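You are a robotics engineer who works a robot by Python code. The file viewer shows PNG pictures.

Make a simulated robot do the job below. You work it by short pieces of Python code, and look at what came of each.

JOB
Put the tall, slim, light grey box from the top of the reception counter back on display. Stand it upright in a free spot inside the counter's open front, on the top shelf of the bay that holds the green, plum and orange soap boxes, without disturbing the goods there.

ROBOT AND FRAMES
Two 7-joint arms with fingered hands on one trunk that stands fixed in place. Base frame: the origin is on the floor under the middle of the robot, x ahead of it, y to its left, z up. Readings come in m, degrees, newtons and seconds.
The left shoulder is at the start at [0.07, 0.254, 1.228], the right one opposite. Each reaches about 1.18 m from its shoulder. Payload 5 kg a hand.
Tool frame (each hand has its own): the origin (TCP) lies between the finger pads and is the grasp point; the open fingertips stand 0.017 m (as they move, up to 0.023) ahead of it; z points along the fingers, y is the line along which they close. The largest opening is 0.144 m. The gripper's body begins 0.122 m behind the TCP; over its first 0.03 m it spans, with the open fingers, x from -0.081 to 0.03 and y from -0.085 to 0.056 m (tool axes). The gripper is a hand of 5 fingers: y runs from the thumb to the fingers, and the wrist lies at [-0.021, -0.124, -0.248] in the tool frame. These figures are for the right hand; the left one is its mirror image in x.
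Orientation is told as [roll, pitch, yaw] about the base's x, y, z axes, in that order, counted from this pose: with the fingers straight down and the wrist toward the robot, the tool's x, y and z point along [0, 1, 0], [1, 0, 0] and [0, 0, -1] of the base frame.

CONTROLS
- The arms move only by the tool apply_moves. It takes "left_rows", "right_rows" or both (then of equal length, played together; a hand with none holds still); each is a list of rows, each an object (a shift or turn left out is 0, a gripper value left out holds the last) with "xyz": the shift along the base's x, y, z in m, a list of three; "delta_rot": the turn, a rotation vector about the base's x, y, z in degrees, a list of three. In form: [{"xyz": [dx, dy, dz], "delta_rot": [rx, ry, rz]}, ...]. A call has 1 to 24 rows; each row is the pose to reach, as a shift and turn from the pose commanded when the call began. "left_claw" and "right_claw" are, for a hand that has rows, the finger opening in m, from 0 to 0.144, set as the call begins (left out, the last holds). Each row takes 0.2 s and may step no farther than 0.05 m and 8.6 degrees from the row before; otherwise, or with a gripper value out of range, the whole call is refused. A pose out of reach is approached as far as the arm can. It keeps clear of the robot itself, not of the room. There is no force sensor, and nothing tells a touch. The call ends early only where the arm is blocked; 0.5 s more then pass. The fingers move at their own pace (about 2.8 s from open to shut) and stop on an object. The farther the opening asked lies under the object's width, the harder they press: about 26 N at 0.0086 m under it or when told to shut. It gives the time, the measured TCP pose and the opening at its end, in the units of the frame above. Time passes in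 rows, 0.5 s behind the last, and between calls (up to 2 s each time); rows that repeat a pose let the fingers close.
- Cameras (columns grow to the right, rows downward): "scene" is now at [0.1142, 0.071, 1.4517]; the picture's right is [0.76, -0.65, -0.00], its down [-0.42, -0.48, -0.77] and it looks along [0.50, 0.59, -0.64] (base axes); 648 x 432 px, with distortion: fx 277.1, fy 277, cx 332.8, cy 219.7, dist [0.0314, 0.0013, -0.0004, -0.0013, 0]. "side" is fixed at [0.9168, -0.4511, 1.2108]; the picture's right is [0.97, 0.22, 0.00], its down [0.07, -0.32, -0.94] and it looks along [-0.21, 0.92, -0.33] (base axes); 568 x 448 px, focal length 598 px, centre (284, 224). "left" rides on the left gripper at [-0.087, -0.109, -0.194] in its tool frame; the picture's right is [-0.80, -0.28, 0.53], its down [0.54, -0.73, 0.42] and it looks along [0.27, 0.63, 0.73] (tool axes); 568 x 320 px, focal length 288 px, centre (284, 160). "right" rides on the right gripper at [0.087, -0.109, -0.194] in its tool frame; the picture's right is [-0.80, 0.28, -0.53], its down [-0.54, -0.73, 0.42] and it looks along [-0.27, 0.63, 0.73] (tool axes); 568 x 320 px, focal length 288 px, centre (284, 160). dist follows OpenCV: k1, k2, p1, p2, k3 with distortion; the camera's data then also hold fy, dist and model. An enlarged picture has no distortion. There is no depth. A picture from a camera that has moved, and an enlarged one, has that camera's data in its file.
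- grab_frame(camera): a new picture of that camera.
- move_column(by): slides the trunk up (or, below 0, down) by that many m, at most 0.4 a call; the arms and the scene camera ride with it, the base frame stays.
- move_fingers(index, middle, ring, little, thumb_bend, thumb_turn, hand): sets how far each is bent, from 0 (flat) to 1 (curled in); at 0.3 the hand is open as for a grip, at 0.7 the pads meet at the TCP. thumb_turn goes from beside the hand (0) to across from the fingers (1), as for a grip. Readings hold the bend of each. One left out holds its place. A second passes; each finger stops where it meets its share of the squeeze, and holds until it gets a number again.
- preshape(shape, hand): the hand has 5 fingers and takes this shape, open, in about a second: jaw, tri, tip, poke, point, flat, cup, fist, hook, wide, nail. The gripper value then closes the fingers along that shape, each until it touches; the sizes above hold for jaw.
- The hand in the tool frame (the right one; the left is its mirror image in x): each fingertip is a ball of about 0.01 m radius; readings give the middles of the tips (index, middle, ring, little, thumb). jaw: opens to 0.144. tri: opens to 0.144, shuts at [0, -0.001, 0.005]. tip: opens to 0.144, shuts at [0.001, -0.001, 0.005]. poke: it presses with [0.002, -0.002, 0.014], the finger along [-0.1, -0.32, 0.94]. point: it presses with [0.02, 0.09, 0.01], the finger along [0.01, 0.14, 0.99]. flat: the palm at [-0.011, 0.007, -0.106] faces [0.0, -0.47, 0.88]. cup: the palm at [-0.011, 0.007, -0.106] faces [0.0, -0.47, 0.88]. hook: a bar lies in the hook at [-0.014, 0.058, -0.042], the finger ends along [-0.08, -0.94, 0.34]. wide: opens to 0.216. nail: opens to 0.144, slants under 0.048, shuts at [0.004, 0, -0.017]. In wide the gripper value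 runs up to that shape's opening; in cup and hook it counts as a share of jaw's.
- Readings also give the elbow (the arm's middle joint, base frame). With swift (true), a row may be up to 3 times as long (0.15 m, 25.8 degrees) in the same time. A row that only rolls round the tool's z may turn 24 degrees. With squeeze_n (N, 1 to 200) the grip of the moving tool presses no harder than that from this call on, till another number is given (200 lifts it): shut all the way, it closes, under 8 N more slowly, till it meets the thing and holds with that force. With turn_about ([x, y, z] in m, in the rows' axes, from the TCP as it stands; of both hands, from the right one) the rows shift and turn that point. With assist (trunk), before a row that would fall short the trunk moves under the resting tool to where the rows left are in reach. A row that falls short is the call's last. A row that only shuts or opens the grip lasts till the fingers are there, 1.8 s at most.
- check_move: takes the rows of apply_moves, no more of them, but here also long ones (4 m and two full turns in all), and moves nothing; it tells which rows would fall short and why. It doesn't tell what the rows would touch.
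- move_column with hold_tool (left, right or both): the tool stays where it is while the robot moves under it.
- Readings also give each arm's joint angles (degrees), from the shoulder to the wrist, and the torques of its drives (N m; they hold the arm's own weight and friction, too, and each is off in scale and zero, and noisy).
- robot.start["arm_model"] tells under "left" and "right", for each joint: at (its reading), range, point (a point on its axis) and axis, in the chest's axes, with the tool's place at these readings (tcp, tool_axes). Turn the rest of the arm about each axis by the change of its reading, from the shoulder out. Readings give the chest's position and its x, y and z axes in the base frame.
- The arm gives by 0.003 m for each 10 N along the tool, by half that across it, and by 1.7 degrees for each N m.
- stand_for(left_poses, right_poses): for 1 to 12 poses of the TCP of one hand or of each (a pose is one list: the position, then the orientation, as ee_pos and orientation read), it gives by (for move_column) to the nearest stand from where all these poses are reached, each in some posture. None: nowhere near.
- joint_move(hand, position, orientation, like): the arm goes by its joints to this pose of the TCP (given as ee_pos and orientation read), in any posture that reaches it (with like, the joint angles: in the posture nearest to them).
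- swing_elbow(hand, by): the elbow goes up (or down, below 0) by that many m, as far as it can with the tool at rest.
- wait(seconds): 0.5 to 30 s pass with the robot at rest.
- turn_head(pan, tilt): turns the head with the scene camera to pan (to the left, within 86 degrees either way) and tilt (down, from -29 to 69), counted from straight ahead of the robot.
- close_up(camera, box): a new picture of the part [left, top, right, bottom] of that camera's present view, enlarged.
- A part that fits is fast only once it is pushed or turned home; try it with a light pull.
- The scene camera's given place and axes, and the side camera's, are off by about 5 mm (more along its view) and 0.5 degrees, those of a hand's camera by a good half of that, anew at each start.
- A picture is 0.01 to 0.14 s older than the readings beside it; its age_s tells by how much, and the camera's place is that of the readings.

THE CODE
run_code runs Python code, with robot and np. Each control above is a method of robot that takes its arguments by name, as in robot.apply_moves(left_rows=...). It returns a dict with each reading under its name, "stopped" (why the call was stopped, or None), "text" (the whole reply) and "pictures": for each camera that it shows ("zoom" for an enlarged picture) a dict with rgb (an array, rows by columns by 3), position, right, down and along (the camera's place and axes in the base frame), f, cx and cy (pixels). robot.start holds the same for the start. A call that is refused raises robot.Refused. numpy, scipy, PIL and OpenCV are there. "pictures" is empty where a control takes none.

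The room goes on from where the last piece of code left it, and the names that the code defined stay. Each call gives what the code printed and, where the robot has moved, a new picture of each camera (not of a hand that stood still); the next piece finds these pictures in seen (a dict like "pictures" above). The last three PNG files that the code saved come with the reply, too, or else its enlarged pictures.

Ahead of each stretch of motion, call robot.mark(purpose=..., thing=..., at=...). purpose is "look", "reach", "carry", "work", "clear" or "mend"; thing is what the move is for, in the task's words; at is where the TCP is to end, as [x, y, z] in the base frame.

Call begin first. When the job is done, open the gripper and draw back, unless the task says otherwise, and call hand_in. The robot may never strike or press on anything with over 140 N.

Request:
begin()

```text
The code runs in /workdir/runs/start0.
time_s: 0.0
left_ee_pos: [0.4812, 0.5437, 1.0544]
left_orientation: [-0.1, 0.1, 0.0]
left_finger_gap: 0.1436
left_shape: jaw
left_bend: [0.3, 0.3, 0.3, 0.3, 0.3, 0.97]
left_fingertips: [[-0.0092, 0.0815, 0.0047], [0.0156, 0.0817, 0.0063], [0.039, 0.0828, -0.0002], [0.061, 0.0807, -0.0257], [-0.0005, -0.0831, 0.0029]]
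left_joint angles: [-13.9, 60.8, 47.5, 133.1, 71.9, -96.9, 19.6]
left_joint torques: [12.6, 29.63, 13.83, 2.92, -0.72, 1.86, 0.17]
left_elbow: [0.0441, 0.6758, 1.0225]
right_ee_pos: [0.8016, 0.1138, 1.0194]
right_orientation: [0.0, 0.1, 0.0]
right_finger_gap: 0.1436
right_shape: jaw
right_bend: [0.3, 0.3, 0.3, 0.3, 0.3, 0.97]
right_fingertips: [[0.0096, 0.081, 0.0048], [-0.0167, 0.0822, 0.0062], [-0.039, 0.0829, -0.0001], [-0.0608, 0.0801, -0.0255], [0.0007, -0.083, 0.0034]]
right_joint angles: [100.7, 12.1, -98.2, 88.5, -116.3, 76.5, -98.4]
right_joint torques: [52.48, 2.59, 16.37, -3.84, -1.88, -0.3, 0.08]
right_elbow: [0.5266, -0.3156, 1.3104]
trunk travel left (down, up): [-0.325, 0.615]
chest position: [0.0059, 0.0045, 1.2262]
chest axes: [[1.0, -0.0002, -0.0047], [0.0002, 1.0, -0.0027], [0.0047, 0.0027, 1.0]]
head pan, tilt: [49.4, 39.3]
at 0 s; pictures: scene, right, left, side
```

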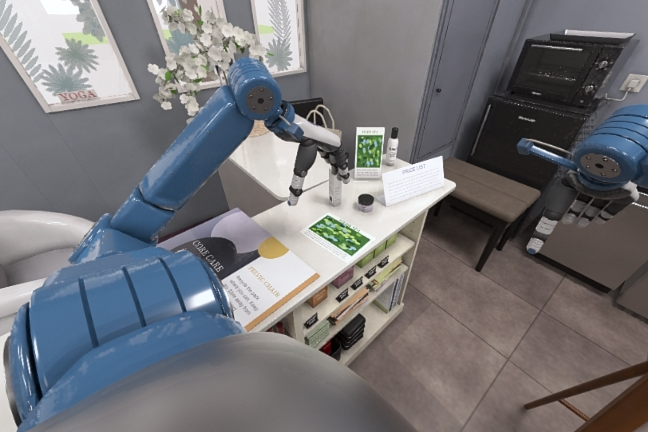

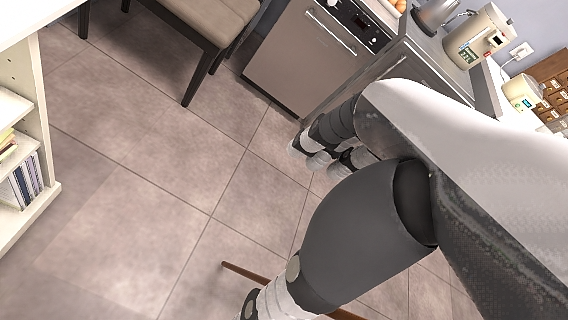

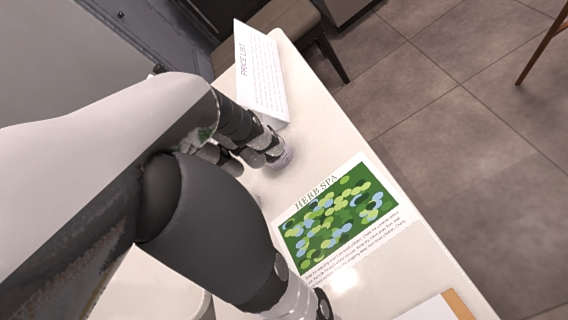

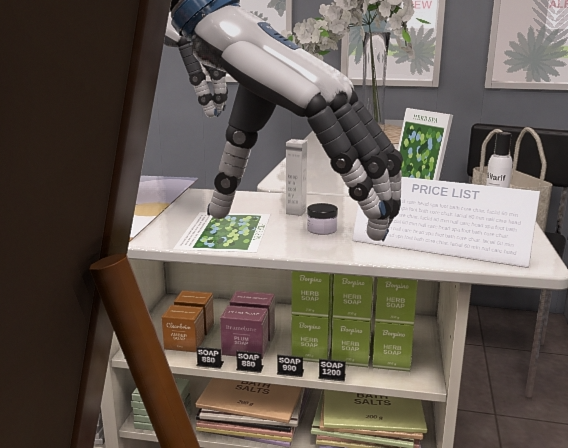

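```python
import numpy as np, json
from PIL import Image
S=robot.start
print(S.keys())
print(S['arm_model'])
for k,p in S['pictures'].items():
    print(k,{a:(b if a!='rgb' else b.shape) for a,b in p.items()})
z1=robot.close_up(camera='side',box=[100,240,470,448])
z2=robot.close_up(camera='side',box=[230,120,370,250])
z3=robot.close_up(camera='scene',box=[280,130,440,250])
for z in (z1,z2,z3):
    print({a:(b if a!='rgb' else b.shape) for a,b in z['pictures']['zoom'].items()})
```

```text
dict_keys(['stopped', 'text', 'time_s', 'left_ee_pos', 'left_orientation', 'left_finger_gap', 'left_shape', 'left_bend', 'left_fingertips', 'left_joint angles', 'left_joint torques', 'left_elbow', 'right_ee_pos', 'right_orientation', 'right_finger_gap', 'right_shape', 'right_bend', 'right_fingertips', 'right_joint angles', 'right_joint torques', 'right_elbow', 'trunk travel left (down, up)', 'chest position', 'chest axes', 'head pan, tilt', 'pictures', 'arm_model'])
{'left': {'at': [-13.92, 60.82, 47.5, 133.1, 71.95, -96.92, 19.56], 'range': [[-66.0, 170.0], [-23.0, 147.0], [-147.0, 147.0], [2.0, 144.0], [-164.0, 164.0], [-115.0, 115.0], [-172.0, 172.0]], 'point': [[0.0642, 0.1683, 0.0012], [0.0642, 0.2504, 0.0014], [0.0481, 0.3731, -0.0647], [0.0388, 0.6722, -0.2027], [0.1477, 0.6568, -0.1119], [0.3442, 0.5581, 0.0829], [0.3777, 0.5583, 0.0392]], 'axis': [[0.0, -1.0, -0.0027], [0.9718, 0.0007, -0.2359], [0.115, -0.8744, 0.4714], [0.5773, -0.3273, -0.748], [-0.6688, 0.3359, -0.6632], [-0.2663, -0.9412, -0.2081], [-0.6084, -0.0033, 0.7936]], 'slides': [False, False, False, False, False, False, False], 'tcp': [0.4705, 0.5379, -0.1644], 'tool_axes': [[0.0007, 1.0, 0.0047], [1.0, -0.0008, 0.0083], [0.0083, 0.0047, -1.0]]}, 'right': {'at': [100.67, 12.1, -98.24, 88.53, -116.3, 76.52, -98.43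], 'range': [[-66.0, 170.0], [-23.0, 147.0], [-147.0, 147.0], [2.0, 144.0], [-164.0, 164.0], [-115.0, 115.0], [-172.0, 172.0]], 'point': [[0.0642, -0.1751, 0.0003], [0.0642, -0.2571, 0.0], [0.199, -0.2866, 0.026], [0.5216, -0.3214, 0.0831], [0.5905, -0.1966, 0.0767], [0.6655, 0.0861, 0.0491], [0.6989, 0.0863, 0.0055]], 'axis': [[0.0, -1.0, -0.0027], [0.1897, 0.0027, -0.9818], [0.96, -0.2101, 0.1849], [-0.1583, 0.1374, 0.9778], [0.2553, 0.9623, -0.0939], [-0.785, 0.1496, -0.6012], [0.6084, 0.0033, -0.7936]], 'slides': [False, False, False, False, False, False, False], 'tcp': [0.7918, 0.1085, -0.198], 'tool_axes': [[0.0004, 1.0, 0.0045], [1.0, -0.0005, 0.0083], [0.0083, 0.0045, -1.0]]}}
scene {'position': array([0.1142, 0.071 , 1.4517]), 'right': array([ 0.7595, -0.6505, -0.0018]), 'down': array([-0.4154, -0.4829, -0.7709]), 'along': array([ 0.5006,  0.5863, -0.6369]), 'f': 277.1, 'cx': 332.8, 'cy': 219.7, 'fy': 277.0, 'dist': array([ 0.0314,  0.0013, -0.0004, -0.0013,  0.    ]), 'model': 'radial', 'age_s': 0.089, 'rgb': (432, 648, 3)}
right {'position': array([0.6915, 0.2014, 1.2134]), 'right': array([ 0.2843, -0.7963,  0.5339]), 'down': array([-0.7262, -0.5425, -0.4223]), 'along': array([ 0.6259, -0.2677, -0.7325]), 'f': 287.8, 'cx': 284.0, 'cy': 160.0, 'age_s': 0.089, 'rgb': (320, 568, 3)}
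left {'position': array([0.3729, 0.4581, 1.2483]), 'right': array([-0.285 , -0.797 , -0.5324]), 'down': array([-0.7265,  0.5419, -0.4224]), 'along': array([ 0.6252,  0.2664, -0.7335]), 'f': 287.8, 'cx': 284.0, 'cy': 160.0, 'age_s': 0.104, 'rgb': (320, 568, 3)}
side {'position': array([ 0.9168, -0.4511,  1.2108]), 'right': array([0.975, 0.222, 0.   ]), 'down': array([ 0.0728, -0.3198, -0.9447]), 'along': array([-0.2097,  0.9211, -0.328 ]), 'f': 597.8, 'cx': 284.0, 'cy': 224.0, 'age_s': 0.093, 'rgb': (448, 568, 3)}
{'position': array([ 0.9168, -0.4511,  1.2108]), 'right': array([0.975, 0.222, 0.   ]), 'down': array([ 0.0728, -0.3198, -0.9447]), 'along': array([-0.2097,  0.9211, -0.328 ]), 'f': 917.6, 'cx': 282.5, 'cy': 104.1, 'age_s': 0.093, 'rgb': (448, 568, 3)}
{'position': array([ 0.9168, -0.4511,  1.2108]), 'right': array([0.975, 0.222, 0.   ]), 'down': array([ 0.0728, -0.3198, -0.9447]), 'along': array([-0.2097,  0.9211, -0.328 ]), 'f': 2060.0, 'cx': 228.9, 'cy': 358.4, 'age_s': 0.093, 'rgb': (448, 568, 3)}
{'position': array([0.1142, 0.071 , 1.4517]), 'right': array([ 0.7595, -0.6505, -0.0018]), 'down': array([-0.4154, -0.4829, -0.7709]), 'along': array([ 0.5006,  0.5863, -0.6369]), 'f': 1010.0, 'cx': 225.2, 'cy': 325.7, 'age_s': 0.089, 'rgb': (436, 648, 3)}
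at 0 s; pictures: 002_zoom.png, 003_zoom.png, 004_zoom.png
```

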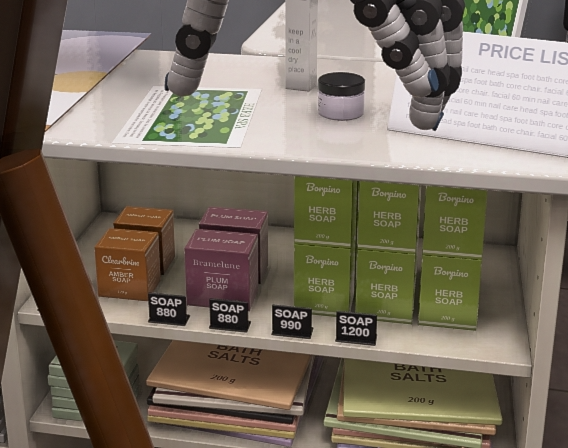

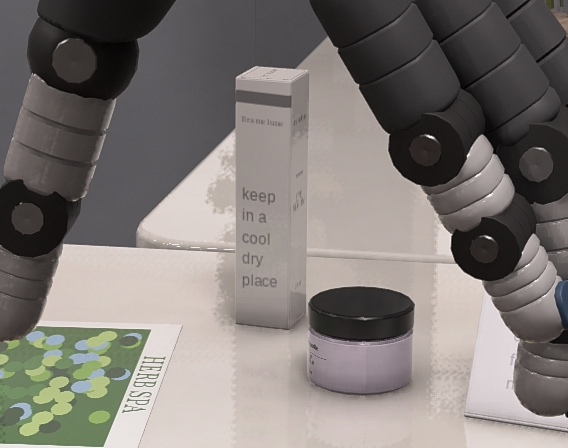

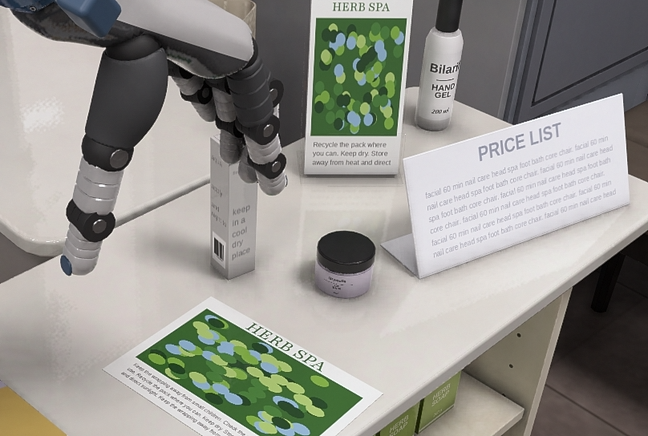

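```python
import cv2
def ray(p,u,v):
    if 'dist' in p and p.get('dist') is not None:
        K=np.array([[p['f'],0,p['cx']],[0,p.get('fy',p['f']),p['cy']],[0,0,1]])
        x,y=cv2.undistortPoints(np.array([[[u,v]]],float),K,np.array(p['dist']))[0,0]
    else:
        x=(u-p['cx'])/p['f'];y=(v-p['cy'])/p['f']
    d=np.array(p['right'])*x+np.array(p['down'])*y+np.array(p['along'])
    return np.array(p['position']),d/np.linalg.norm(d)
def tri(*obs):
    A=np.zeros((3,3));b=np.zeros(3);rs=[]
    for p,u,v in obs:
        o,d=ray(p,u,v);M=np.eye(3)-np.outer(d,d);A+=M;b+=M@o;rs.append((o,M))
    X=np.linalg.solve(A,b)
    return X.round(4),[round(float(np.linalg.norm(M@(X-o))),4) for o,M in rs]
def hit(p,u,v,ax,val):
    o,d=ray(p,u,v);return (o+d*(val-o[ax])/d[ax]).round(4)
def proj(p,X):
    r=np.array(X)-p['position'];x=r@p['right']/(r@p['along']);y=r@p['down']/(r@p['along'])
    if p.get('dist') is not None:
        K=np.array([[p['f'],0,p['cx']],[0,p.get('fy',p['f']),p['cy']],[0,0,1]])
        return cv2.projectPoints(np.array([[x,y,1.]]),np.zeros(3),np.zeros(3),K,np.array(p['dist']))[0].ravel()
    return np.array([p['cx']+p['f']*x,p['cy']+p['f']*y])
def zoom(cam,box):
    return robot.close_up(camera=cam,box=box)['pictures']['zoom']
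Z1=z1['pictures']['zoom'];Z2=z2['pictures']['zoom'];Z3=z3['pictures']['zoom']
Z4=zoom('scene',[280,225,440,345])
Z5=zoom('side',[330,245,490,425])
Z6=zoom('side',[110,245,300,395])
print('box bottom near-left',tri((Z2,236,323),(Z3,226,279)))
print('box bottom near-right',tri((Z2,289,329),(Z3,255,269)))
print('jar top',tri((Z2,361,303),(Z3,346,247)))
print('flyer corner',tri((Z2,182,324),(Z3,213,297)))
print('price corner',tri((Z2,465,416),(Z3,420,279)))
```

```text
box bottom near-left (array([0.6581, 0.7067, 0.8223]), [0.0008, 0.0008])
box bottom near-right (array([0.6921, 0.6996, 0.823 ]), [0.0005, 0.0005])
jar top (array([0.7469, 0.6249, 0.8661]), [0.0003, 0.0003])
flyer corner (array([0.6278, 0.6915, 0.8238]), [0.0002, 0.0002])
price corner (array([0.8116, 0.5767, 0.8222]), [0.0001, 0.0001])
at 0 s; pictures: 005_zoom.png, 006_zoom.png, 007_zoom.png
```

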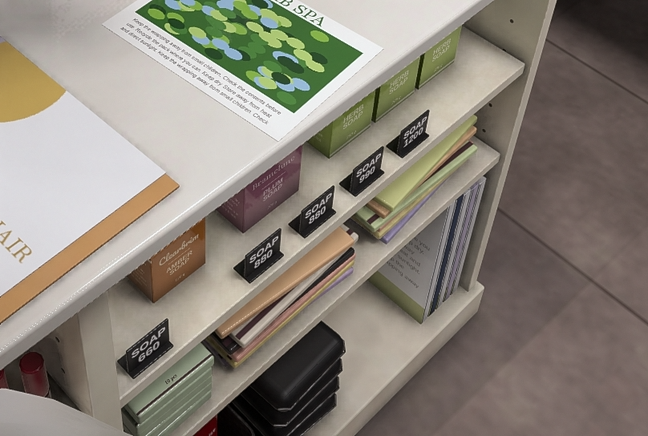

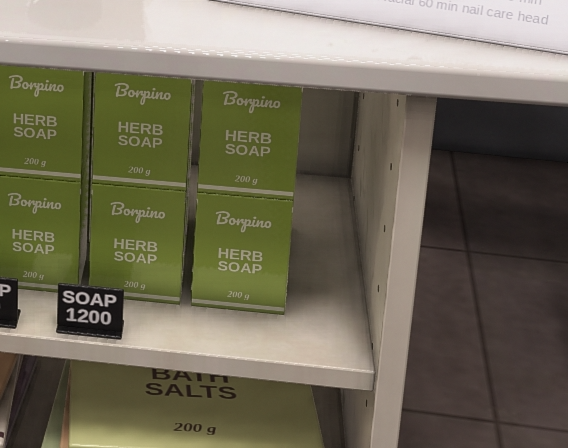

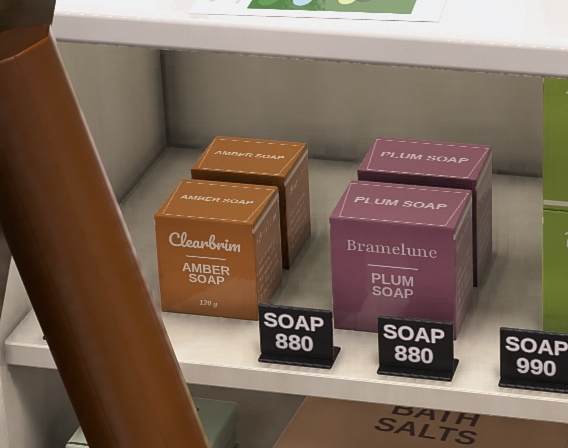

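```python
print('shelf front right top',tri((Z4,524,65),(Z5,373,373)))
print('tag1200 top-left',tri((Z4,400,131),(Z5,58,284)))
print('tag1200 top-right',tri((Z4,430,109),(Z5,124,288)))
print('tag880 top-left',tri((Z4,244,255),(Z6,259,304)))
print('tag880 top-right',tri((Z4,281,228),(Z6,333,309)))
print('amber bottom left',tri((Z4,154,303),(Z6,162,313)))
print('plum bottom left',tri((Z4,244,233),(Z6,334,329)))
print('green bottom right',tri((Z4,456,58),(Z5,285,315)))
print('green bottom right mid',tri((Z4,418,88),(Z5,180,304)))
print('flyer corner',tri((Z4,383,48),(Z1,241,148)))
print('box top',[tri((Z2,236,76),(Z3,226,140))])
for nm,(u,v) in dict(tl=(236,76),tr=(288,80),tbr=(308,69),tbl=(256,66)).items():
    print(nm,hit(Z2,u,v,1,0.703))
for uv in [(236,323),(289,329),(305,314)]: print(hit(Z2,*uv,2,0.823))
for uv in [(213,265),(226,279),(255,269)]: print(hit(Z3,*uv,2,0.823))
```

```text
shelf front right top (array([0.9985, 0.5248, 0.5537]), [0.0011, 0.0011])
tag1200 top-left (array([0.7627, 0.5284, 0.5958]), [0.0005, 0.0005])
tag1200 top-right (array([0.8127, 0.5278, 0.5988]), [0.0004, 0.0004])
tag880 top-left (array([0.5202, 0.5183, 0.5967]), [0.0008, 0.0008])
tag880 top-right (array([0.5706, 0.5183, 0.5985]), [0.0004, 0.0004])
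amber bottom left (array([0.4331, 0.5549, 0.5569]), [0.0011, 0.0011])
plum bottom left (array([0.557 , 0.5593, 0.5581]), [0.0007, 0.0007])
green bottom right (array([0.9345, 0.5831, 0.5597]), [0.0017, 0.0017])
green bottom right mid (array([0.8539, 0.5764, 0.5633]), [0.0028, 0.0028])
flyer corner (array([0.6554, 0.4852, 0.8211]), [0.0004, 0.0004])
box top [(array([0.6596, 0.7092, 0.9774]), [0.0055, 0.0055])]
tl [0.6583 0.703  0.9736]
tr [0.689  0.703  0.9726]
tbr [0.7007 0.703  0.9795]
tbl [0.6701 0.703  0.98  ]
[0.6586 0.7024 0.823 ]
[0.692  0.6982 0.823 ]
[0.6959 0.729  0.823 ]
[0.664  0.7344 0.823 ]
[0.6584 0.7069 0.823 ]
[0.6928 0.7003 0.823 ]
at 0 s; pictures: none, as the robot has not moved
```

```python
zs=0.557
for nm,p,uv in [('shelf FR',Z4,(524,65)),('shelf FR side',Z5,(373,373)),('shelf FL',Z4,(121,399)),('shelf FL side',Z6,(5,345)),('shelf BL',Z6,(166,146)),('shelf BR',Z5,(350,177)),
  ('green R',Z5,(285,315)),('green R-l',Z5,(190,306)),('green L',Z1,(295,312)),('green L sc',Z4,(331,158)),('amber L',Z6,(162,313)),('amber R',Z4,(205,263)),('amber back',Z6,(309,243)),('plum L',Z6,(334,329)),('plum R',Z4,(298,190)),
  ('tag660 l',Z4,(133,379)),('tag660 r',Z4,(175,347)),('tag1200 r',Z5,(122,339)),('tag1200 l',Z5,(57,334)),('shelf front',Z5,(0,333))]:
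    print(nm,hit(p,*uv,2,zs))
P0=S['pictures']
print('top edge');
for p,uv in [(Z4,(0,352)),(Z4,(200,205)),(Z4,(470,5)),(Z1,(45,150)),(Z1,(560,182)),(Z3,(640,224))]:
    print(hit(p,*uv,2,0.82))
print('under edge', hit(Z5,300,87,1,0.46), hit(Z6,300,60,1,0.46))
Z7=zoom('scene',[270,280,370,370])
Z8=zoom('scene',[480,280,648,432])
Z9=zoom('scene',[370,200,450,280])
```

```text
shelf FR [0.994  0.5223 0.557 ]
shelf FR side [0.9988 0.5216 0.557 ]
shelf FL [0.3495 0.4958 0.557 ]
shelf FL side [0.3465 0.4916 0.557 ]
shelf BL [0.3286 0.8011 0.557 ]
shelf BR [0.9862 0.8306 0.557 ]
green R [0.9336 0.5846 0.557 ]
green R-l [0.86   0.5809 0.557 ]
green L [0.6998 0.5762 0.557 ]
green L sc [0.702  0.5734 0.557 ]
amber L [0.433  0.5533 0.557 ]
amber R [0.5027 0.5588 0.557 ]
amber back [0.4998 0.6704 0.557 ]
plum L [0.5562 0.56   0.557 ]
plum R [0.6416 0.5647 0.557 ]
tag660 l [0.3696 0.5044 0.557 ]
tag660 r [0.42   0.5045 0.557 ]
tag1200 r [0.8134 0.5238 0.557 ]
tag1200 l [0.7639 0.5194 0.557 ]
shelf front [0.7211 0.511  0.557 ]
top edge
[0.2377 0.4515 0.82  ]
[0.4191 0.4583 0.82  ]
[0.7634 0.4728 0.82  ]
[0.4394 0.4317 0.82  ]
[1.0042 0.469  0.82  ]
[1.0779 0.4858 0.82  ]
under edge [0.9295 0.46   0.8073] [0.5774 0.46   0.8001]
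at 0 s; pictures: 008_zoom.png, 009_zoom.png, 010_zoom.png
```

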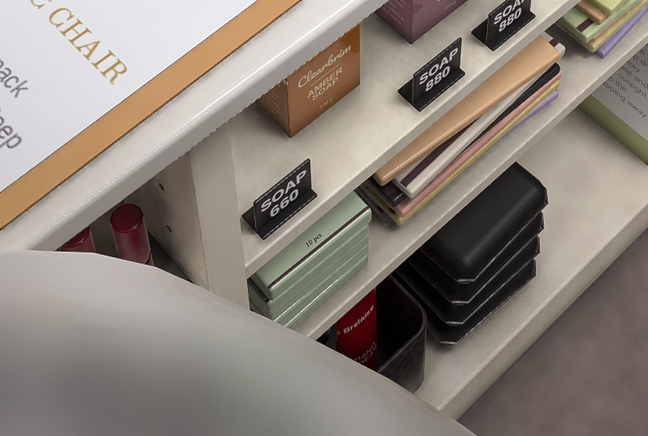

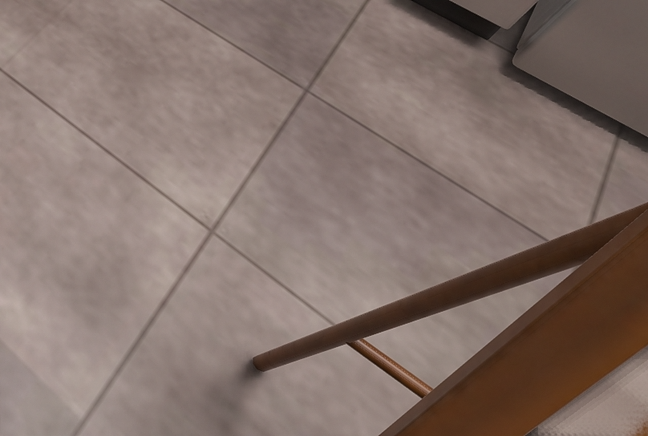

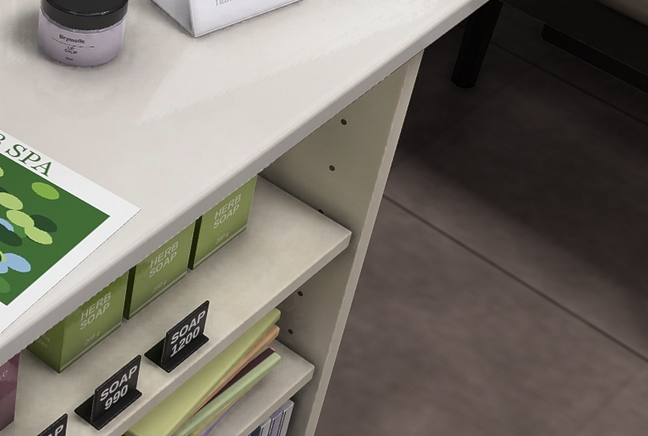

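```python
from scipy.spatial.transform import Rotation as Rot
from scipy.optimize import least_squares
R0=np.array([[0,1,0],[1,0,0],[0,0,-1.]]).T
def ori2R(o): return Rot.from_euler('xyz',o,degrees=True).as_matrix()@R0
def R2ori(R): return Rot.from_matrix(R@R0.T).as_euler('xyz',degrees=True)
def toolR(hand,yaw,pitch):
    y,p=np.radians([yaw,pitch])
    z=np.array([np.cos(y)*np.cos(p),np.sin(y)*np.cos(p),-np.sin(p)])
    ya=np.array([-np.sin(y),np.cos(y),0])*(1 if hand=='left' else -1)
    return np.column_stack([np.cross(ya,z),ya,z])
AM=S['arm_model'];CP=np.array(S['chest position']);CA=np.array(S['chest axes']).T
def fk(hand,q,dz=0):
    m=AM[hand];R=np.eye(3);t=np.zeros(3);pts=[]
    for i in range(7):
        p=np.array(m['point'][i]);a=np.array(m['axis'][i]);a=a/np.linalg.norm(a)
        pts.append(R@p+t)
        Ri=Rot.from_rotvec(a*np.radians(q[i]-m['at'][i])).as_matrix()
        t=R@(p-Ri@p)+t;R=R@Ri
    tcp=R@np.array(m['tcp'])+t;Rt=R@np.array(m['tool_axes']).T
    off=CP+[0,0,dz]
    return CA@tcp+off,CA@Rt,np.array(pts)@CA.T+off
def ik(hand,P,R,dz=0,q0=None,w=0.0002):
    m=AM[hand];lo,hi=np.array(m['range']).T
    q0=np.array(m['at'] if q0 is None else q0,float)
    def f(q):
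        p,r,_=fk(hand,q,dz)
        return np.r_[(p-P)*10,Rot.from_matrix(r@R.T).as_rotvec()*2,(q-q0)*w]
    s=least_squares(f,np.clip(q0,lo+2.1,hi-2.1),bounds=(lo+2,hi-2))
    p,r,pts=fk(hand,s.x,dz)
    return s.x,np.linalg.norm(p-P),np.degrees(np.linalg.norm(Rot.from_matrix(r@R.T).as_rotvec())),pts
print(fk('left',S['left_joint angles'])[:2])
np.set_printoptions(precision=3,suppress=True,linewidth=160)
def t(hand,P,yaw,pitch,dz):
    q,e,a,pts=ik(hand,np.array(P),toolR(hand,yaw,pitch),dz)
    print(hand,P,yaw,pitch,dz,'err %.3f %.1f'%(e,a),q.round(0),'elb',pts[3],'wr',pts[5])
for yaw in(-10,80):
  for dz in (0,-0.15): t('left',[0.678,0.716,0.93],yaw,20,dz)
for dz in (0,-0.15,-0.25): t('right',[0.678,0.712,0.93],80,20,dz)
for x in (0.87,0.92):
  for yaw in(55,70,80):
    for dz in (-0.2,-0.3): t('left',[x,0.55,0.665],yaw,20,dz)
for dz in (-0.2,-0.32):
  t('right',[0.86,0.55,0.665],92,20,dz);t('right',[0.39,0.56,0.665],110,20,dz)
for yaw in (70,92,110): t('left',[0.40,0.55,0.68],yaw,15,0)
```

```text
(array([0.4759457 , 0.54198945, 1.05825697]), array([[-2.25027413e-04,  1.00003536e+00,  4.56904558e-03],
       [ 1.00001343e+00,  1.68828670e-04,  1.73468538e-03],
       [ 1.72870740e-03,  4.57251078e-03, -1.00004824e+00]]))
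left [0.678, 0.716, 0.93] -10 20 0 err 0.000 0.0 [ 13.   6.  50. 111.  23. -56.  52.] elb [0.195 0.332 0.781] wr [0.42  0.635 0.995]
left [0.678, 0.716, 0.93] -10 20 -0.15 err 0.000 0.0 [ 16.  20.  44. 118.  19. -71.  68.] elb [0.217 0.434 0.669] wr [0.42  0.635 0.995]
left [0.678, 0.716, 0.93] 80 20 0 err 0.000 0.0 [  34.   15.    6.   76.  -71. -113.  151.] elb [0.35  0.381 0.872] wr [0.759 0.458 0.995]
left [0.678, 0.716, 0.93] 80 20 -0.15 err 0.000 0.0 [  42.   15.    8.   83.  -80. -113.  134.] elb [0.399 0.38  0.766] wr [0.759 0.458 0.995]
right [0.678, 0.712, 0.93] 80 20 0 err 0.100 16.0 [  68.  -21.  -90.   59. -162.   29.  -41.] elb [ 0.464 -0.052  1.069] wr [0.566 0.367 1.03 ]
right [0.678, 0.712, 0.93] 80 20 -0.15 err 0.089 12.5 [  81.  -21.  -90.   65. -162.   35.  -31.] elb [ 0.489 -0.052  1.009] wr [0.554 0.376 0.996]
right [0.678, 0.712, 0.93] 80 20 -0.25 err 0.087 12.2 [  89.  -21.  -90.   67. -161.   36.  -26.] elb [ 0.494 -0.052  0.973] wr [0.547 0.378 0.972]
left [0.87, 0.55, 0.665] 55 20 -0.2 err 0.000 0.0 [  43.   15.  -25.   59.  -48. -107.  166.] elb [0.408 0.359 0.718] wr [0.834 0.282 0.73 ]
left [0.87, 0.55, 0.665] 55 20 -0.3 err 0.000 0.0 [  46.   16.  -24.   67.  -50. -112.  156.] elb [0.42  0.374 0.638] wr [0.834 0.282 0.73 ]
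left [0.87, 0.55, 0.665] 70 20 -0.2 err 0.004 2.0 [ 53.  -4.  18.  38. -89. -99. 170.] elb [0.465 0.235 0.774] wr [0.894 0.282 0.736]
left [0.87, 0.55, 0.665] 70 20 -0.3 err 0.000 0.0 [  55.    5.   -9.   45.  -66. -113.  163.] elb [0.473 0.294 0.689] wr [0.904 0.281 0.73 ]
left [0.87, 0.55, 0.665] 80 20 -0.2 err 0.017 8.2 [  57.   -4.   21.   34.  -90. -103.  170.] elb [0.478 0.237 0.796] wr [0.907 0.289 0.753]
left [0.87, 0.55, 0.665] 80 20 -0.3 err 0.005 2.5 [  64.   -2.   17.   30.  -89. -110.  170.] elb [0.505 0.249 0.749] wr [0.936 0.29  0.735]
left [0.92, 0.55, 0.665] 55 20 -0.2 err 0.000 0.0 [ 51.   9. -19.  42. -54. -99. 170.] elb [0.453 0.313 0.761] wr [0.884 0.282 0.73 ]
left [0.92, 0.55, 0.665] 55 20 -0.3 err 0.000 0.0 [  54.   14.  -27.   53.  -47. -108.  162.] elb [0.459 0.353 0.682] wr [0.884 0.282 0.73 ]
left [0.92, 0.55, 0.665] 70 20 -0.2 err 0.015 7.3 [ 58.  -3.  20.  30. -90. -95. 170.] elb [0.486 0.241 0.809] wr [0.913 0.284 0.752]
left [0.92, 0.55, 0.665] 70 20 -0.3 err 0.005 2.0 [  66.   -2.   16.   26.  -89. -101.  170.] elb [0.511 0.251 0.765] wr [0.942 0.281 0.734]
left [0.92, 0.55, 0.665] 80 20 -0.2 err 0.030 13.7 [ 60.  -3.  23.  29. -90. -98. 170.] elb [0.493 0.243 0.824] wr [0.92  0.289 0.768]
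left [0.92, 0.55, 0.665] 80 20 -0.3 err 0.020 8.5 [  67.   -2.   19.   25.  -90. -105.  170.] elb [0.515 0.251 0.777] wr [0.946 0.286 0.748]
right [0.86, 0.55, 0.665] 92 20 -0.2 err 0.039 2.1 [  65.  -21.  -87.   34. -162.    7.  -52.] elb [ 0.457 -0.052  0.851] wr [0.714 0.28  0.745]
right [0.39, 0.56, 0.665] 110 20 -0.2 err 0.001 1.1 [   6.  -21.  -56.   90. -162.   40. -126.] elb [ 0.132 -0.058  0.604] wr [0.361 0.29  0.727]
right [0.86, 0.55, 0.665] 92 20 -0.32 err 0.015 1.1 [  75.  -21.  -90.   37. -142.   10.  -62.] elb [ 0.48  -0.052  0.797] wr [0.731 0.295 0.73 ]
right [0.39, 0.56, 0.665] 110 20 -0.32 err 0.003 3.6 [  23.  -19.  -63.   98. -162.   50. -105.] elb [ 0.251 -0.068  0.515] wr [0.376 0.289 0.728]
left [0.4, 0.55, 0.68] 70 15 0 err 0.002 1.8 [-10. -17.  18. 103. -90. -87. 170.] elb [0.028 0.131 0.776] wr [0.433 0.279 0.731]
left [0.4, 0.55, 0.68] 92 15 0 err 0.000 0.0 [  70.   39. -133.   90.   86. -113.  -86.] elb [0.418 0.532 1.077] wr [0.533 0.309 0.724]
left [0.4, 0.55, 0.68] 110 15 0 err 0.000 0.0 [  69.   40. -129.   79.   98. -113.  -87.] elb [0.413 0.536 1.074] wr [0.601 0.362 0.724]
at 0 s; pictures: none, as the robot has not moved
```

```python
def toolRi(yaw,pitch):  # left hand, little finger up
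    return toolR('right',yaw,pitch)
print(R2ori(toolRi(80,18)),R2ori(toolRi(92.5,18)))
q=S['left_joint angles']
for P,yaw in [([0.665,0.64,0.94],80),([0.678,0.712,0.913],80),([0.68,0.55,0.96],85),([0.70,0.40,0.92],90),([0.78,0.39,0.76],92),([0.90,0.42,0.67],92),([0.90,0.55,0.647],92)]:
    q,e,a,pts=ik('left',np.array(P),toolRi(yaw,18),0,q)
    print(P,'err %.3f %.1f'%(e,a),q.round(0),'elb',pts[3],'wr',pts[5])
print(robot.stand_for(left_poses=[[0.678,0.712,0.913]+list(R2ori(toolRi(80,18))),[0.90,0.55,0.647]+list(R2ori(toolRi(92.5,18)))])['text'])
B1=zoom('side',[250,132,345,222])
B2=zoom('scene',[300,152,385,217])
def save(p,name,box=None,k=1):
    im=Image.fromarray(p['rgb'])
    if box: im=im.crop(box)
    im.resize((im.width*k,im.height*k),Image.BICUBIC).save(name)
save(B1,'b1.png',k=2);save(B2,'b2.png',k=2)
```

```text
[ 72.   0. -10.] [72.   0.   2.5]
[0.665, 0.64, 0.94] err 0.000 0.0 [  5.  56. -12. 121. -15. -78.  -5.] elb [0.127 0.638 0.962] wr [0.503 0.436 1.037]
[0.678, 0.712, 0.913] err 0.000 0.0 [  1.  59.  -8. 113. -13. -68.  -2.] elb [0.108 0.653 0.981] wr [0.516 0.508 1.01 ]
[0.68, 0.55, 0.96] err 0.000 0.0 [ 17.  43. -21. 122. -24. -92. -13.] elb [0.206 0.566 0.903] wr [0.536 0.332 1.057]
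[0.7, 0.4, 0.92] err 0.000 0.0 [  26.   26.  -35.  113.  -41. -103.  -13.] elb [0.282 0.443 0.853] wr [0.576 0.17  1.017]
[0.78, 0.39, 0.76] err 0.000 0.0 [ 27.  19. -39.  86. -44. -90.   5.] elb [0.298 0.389 0.839] wr [0.664 0.156 0.857]
[0.9, 0.42, 0.67] err 0.000 0.0 [ 40.  10. -40.  48. -46. -72.  20.] elb [0.389 0.318 0.888] wr [0.784 0.186 0.767]
[0.9, 0.55, 0.647] err 0.000 0.0 [ 40.  17. -39.  43. -45. -62.  23.] elb [0.383 0.374 0.898] wr [0.784 0.316 0.744]
by: -0.3
at 0 s; pictures: scene, side, b1.png, b2.png
```

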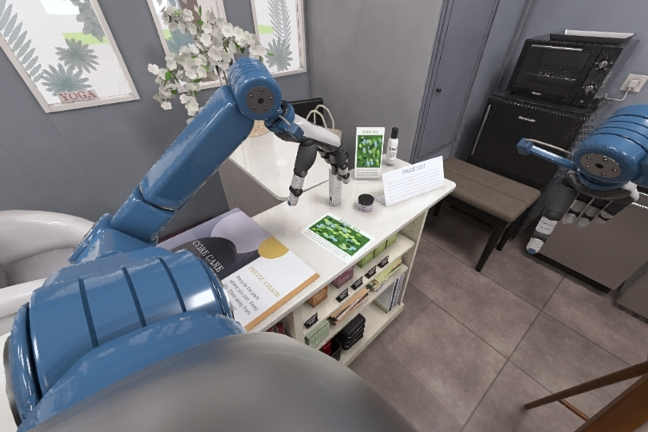

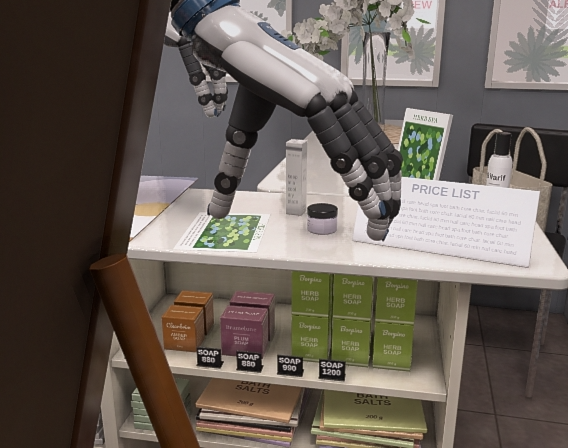

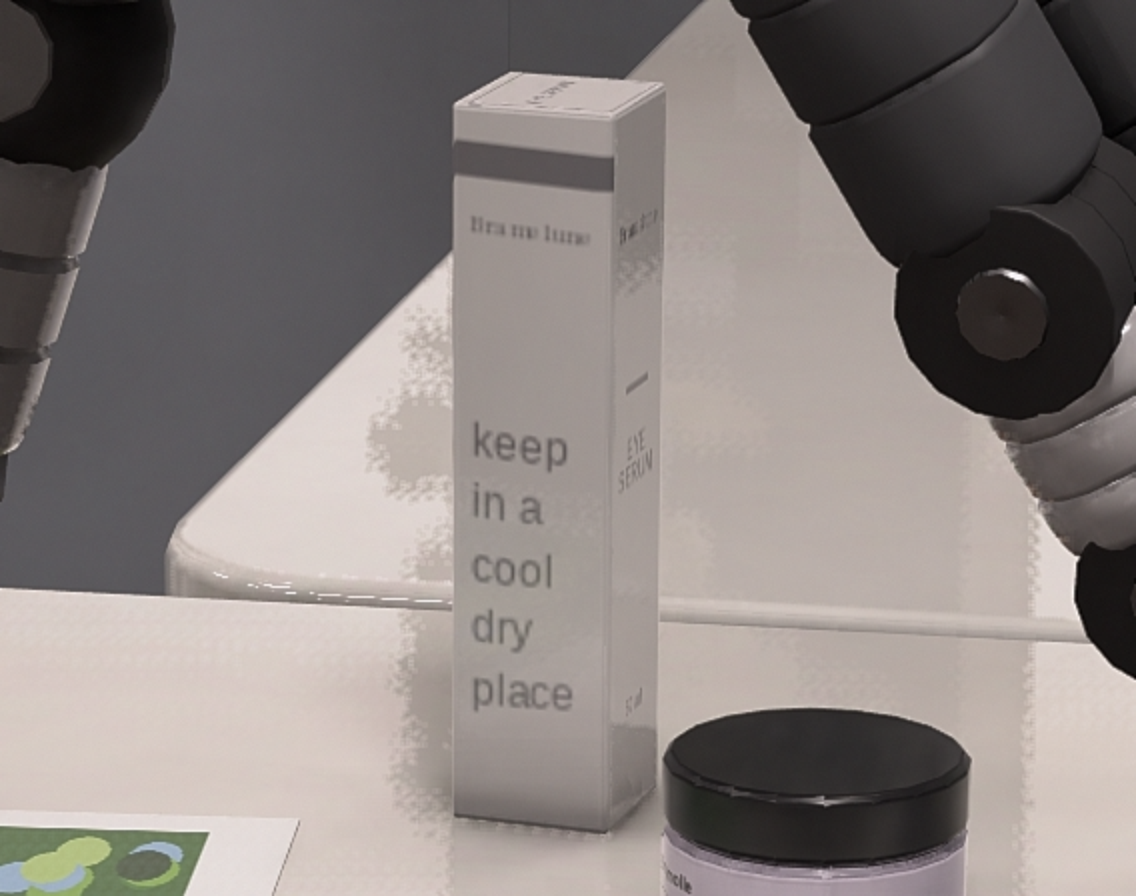

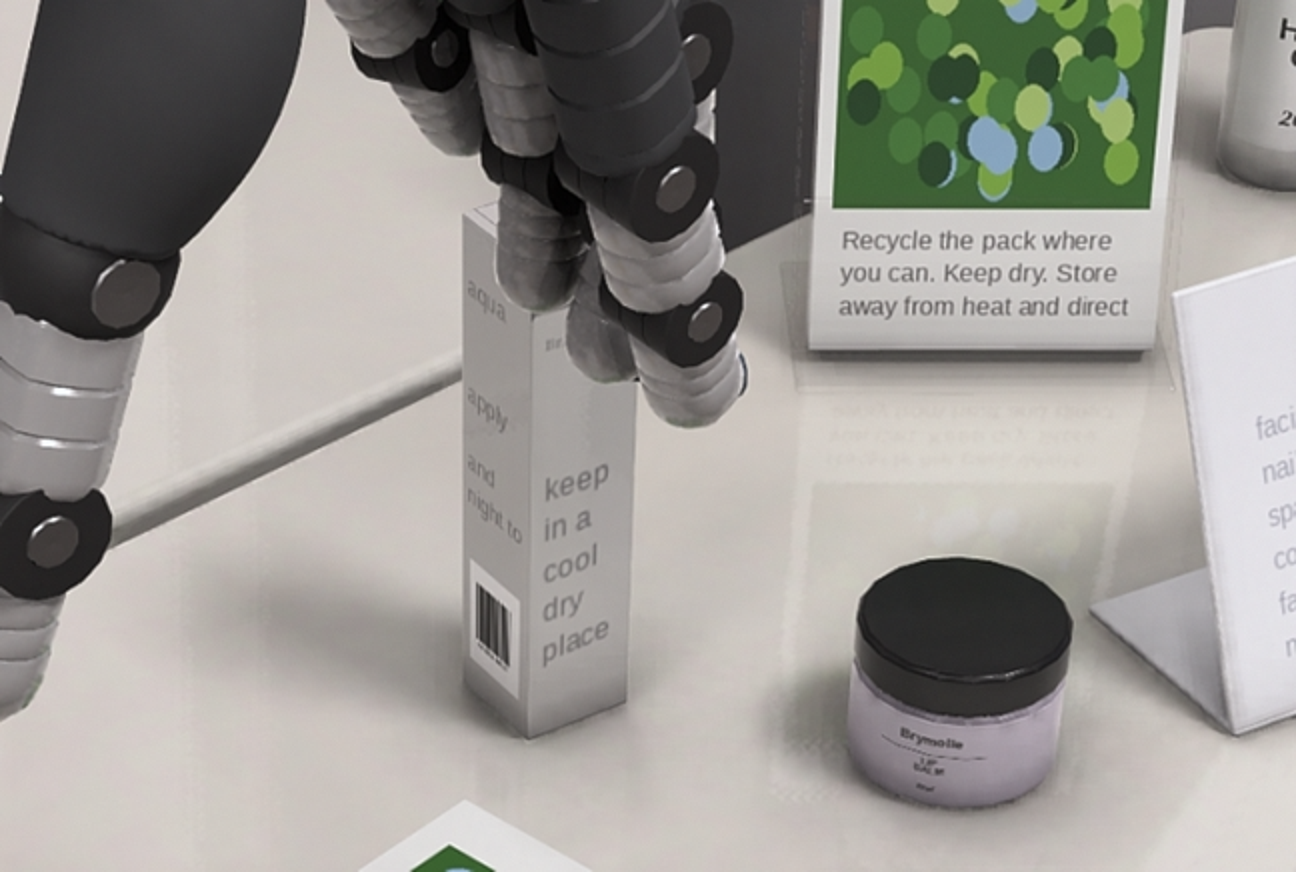

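```python
def corners(x):
    cx,cy,z0,yaw,w,d,h=x;c,s=np.cos(np.radians(yaw)),np.sin(np.radians(yaw))
    o={}
    for a,sa in(('L',-1),('R',1)):
        for b,sb in(('F',-1),('B',1)):
            for cc,zz in(('b',z0),('t',z0+h)):
                o[a+b+cc]=np.array([cx+c*sa*w/2-s*sb*d/2,cy+s*sa*w/2+c*sb*d/2,zz])
    return o
obs=[(B1,'LFt',453,106),(B1,'RFt',614,119),(B1,'RBt',665,84),(B1,'LBt',511,71),(B1,'LFb',455,817),(B1,'RFb',608,833),(B1,'RBb',656,789),
     (B2,'LFb',529,738),(B2,'RFb',627,702),(B2,'LBb',464,680),(B2,'LBt',463,212)]
s=least_squares(lambda x:np.concatenate([proj(p,corners(x)[k])-np.array([u,v])/2 for p,k,u,v in obs]),[0.678,0.716,0.823,-10,.034,.03,.152])
print(np.round(s.x,4).tolist(),s.fun.round(1));BOX=s.x
def rel(P,R,P0,R0_):
    return {'xyz':[float(v) for v in np.array(P)-P0],'delta_rot':[float(v) for v in Rot.from_matrix(R@R0_.T).as_rotvec(degrees=True)]}
Pc=np.array(S['left_ee_pos']);Rc=ori2R(S['left_orientation'])
W=[([0.665,0.64,0.94],80),([0.678,0.712,0.913],80),([0.68,0.55,0.96],85),([0.70,0.40,0.92],90),([0.78,0.39,0.76],92),([0.90,0.42,0.67],92),([0.90,0.55,0.647],92)]
r=robot.check_move(left_rows=[rel(P,toolRi(y,18),Pc,Rc) for P,y in W]);print(r['text'])
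for P,y in W:
    print(P,robot.stand_for(left_poses=[P+list(R2ori(toolRi(y,18)))])['text'])
```

```text
[0.6774, 0.7177, 0.8226, -7.7843, 0.0334, 0.0333, 0.1503] [ 1.6 -1.2 -0.3 -1.8  0.8  0.3  0.8  1.2  0.2 -1.3 -0.9 -0.5  0.8 -1.6 -0.1  2.4  0.3  1.1  0.7  1.9 -1.8  2.3]
every row is in reach
left fingertips at the last pose, as now bent (base frame): [[0.979, 0.554, 0.639], [0.98, 0.562, 0.662], [0.981, 0.564, 0.686], [0.978, 0.546, 0.715], [0.815, 0.549, 0.648]]
[0.665, 0.64, 0.94] by: 0.0
[0.678, 0.712, 0.913] by: 0.0
[0.68, 0.55, 0.96] by: 0.0
[0.7, 0.4, 0.92] by: 0.0
[0.78, 0.39, 0.76] by: 0.0
[0.9, 0.42, 0.67] by: -0.3
[0.9, 0.55, 0.647] by: -0.3
at 0 s; pictures: scene, side
```

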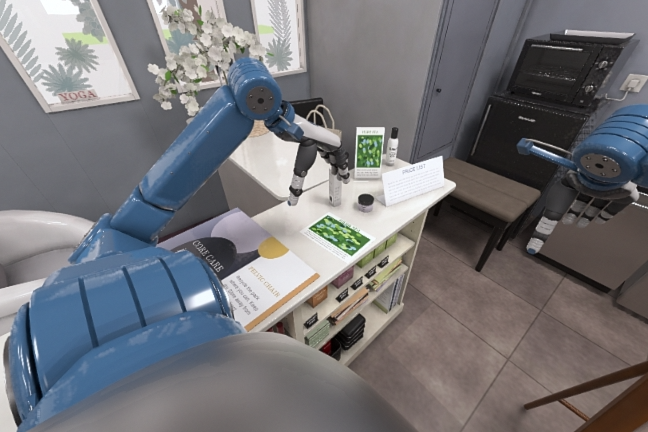

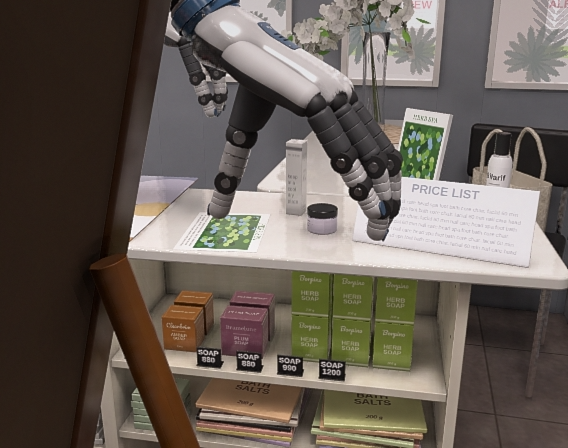

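```python
robot.mark(purpose='reach',thing='tall slim light grey box',at=[0.677,0.715,0.915])
r=robot.preshape(shape='tri',hand='left');print(r['text'])
```

```text
time_s: 0.9
left_ee_pos: [0.4794, 0.5436, 1.0542]
left_orientation: [-0.2, 0.1, 0.1]
left_finger_gap: 0.1434
left_shape: tri
left_bend: [0.3, 0.3, 0.93, 0.93, 0.31, 0.97]
left_fingertips: [[-0.0132, 0.0804, 0.0046], [0.0123, 0.0826, 0.0055], [0.0364, -0.0109, -0.0749], [0.0527, -0.0132, -0.0806], [-0.0005, -0.0831, 0.0029]]
left_joint angles: [-13.9, 60.8, 47.6, 133.1, 72.0, -97.0, 19.5]
left_joint torques: [13.36, 29.36, 12.93, 2.37, -0.85, 2.04, 0.22]
left_elbow: [0.0437, 0.6766, 1.0233]
right_ee_pos: [0.8014, 0.1133, 1.0191]
right_orientation: [0.0, 0.1, 0.0]
right_finger_gap: 0.1436
right_shape: jaw
right_bend: [0.3, 0.3, 0.3, 0.3, 0.3, 0.97]
right_fingertips: [[0.0096, 0.081, 0.0048], [-0.0167, 0.0822, 0.0062], [-0.039, 0.0829, -0.0001], [-0.0608, 0.0801, -0.0255], [0.0007, -0.083, 0.0034]]
right_joint angles: [100.7, 12.1, -98.3, 88.5, -116.2, 76.6, -98.5]
right_joint torques: [51.65, 3.99, 17.97, -2.8, -1.69, -0.38, -0.04]
right_elbow: [0.5266, -0.3156, 1.3104]
trunk travel left (down, up): [-0.325, 0.615]
chest position: [0.0057, 0.0045, 1.2262]
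chest axes: [[1.0, 0.0, -0.0046], [0.0, 1.0, -0.0027], [0.0046, 0.0027, 1.0]]
head pan, tilt: [49.4, 39.3]
at 1 s; pictures: scene, side
```

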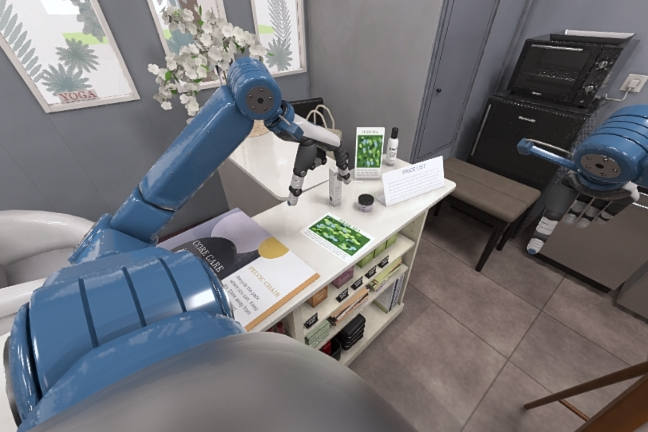

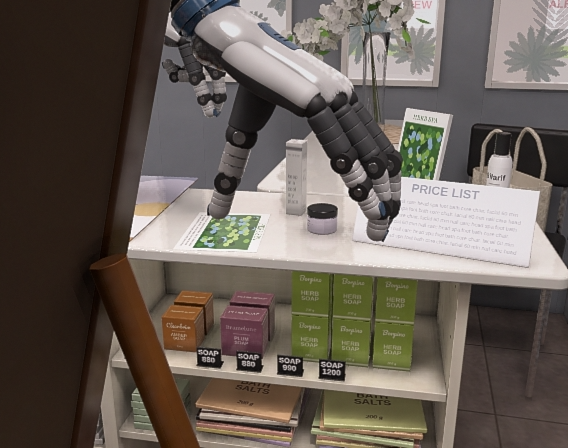

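```python
def draw(p,pts,name,k=2):
    im=cv2.resize(p['rgb'],None,fx=k,fy=k,interpolation=cv2.INTER_CUBIC)
    for X in pts:
        u,v=proj(p,X)*k
        if abs(u)<1e4 and abs(v)<1e4: cv2.circle(im,(int(u),int(v)),3,(255,0,0),-1)
    Image.fromarray(im).save(name)
def pose(r,h='left'): return np.array(r[h+'_ee_pos']),ori2R(r[h+'_orientation'])
Pc,Rc=pose(r)
tips=[Pc+Rc@np.array(t) for t in r['left_fingertips']]
H1=zoom('side',[145,25,260,125]);H2=zoom('scene',[275,110,375,215]);H3=zoom('scene',[500,110,610,200])
kn=[Pc+Rc@np.array([0.039,0.012,-0.037]),Pc+Rc@np.array([0.058,0.012,-0.05]),Pc]
draw(H1,tips+kn,'h1.png');draw(H2,tips+kn,'h2.png')
Pr,Rr=pose(r,'right')
draw(H3,[Pr+Rr@np.array([0.087+d,-0.109,-0.194]) for d in (0,0.02,0.04)],'h3.png')
```

```text
at 1 s; pictures: h1.png, h2.png, h3.png
```

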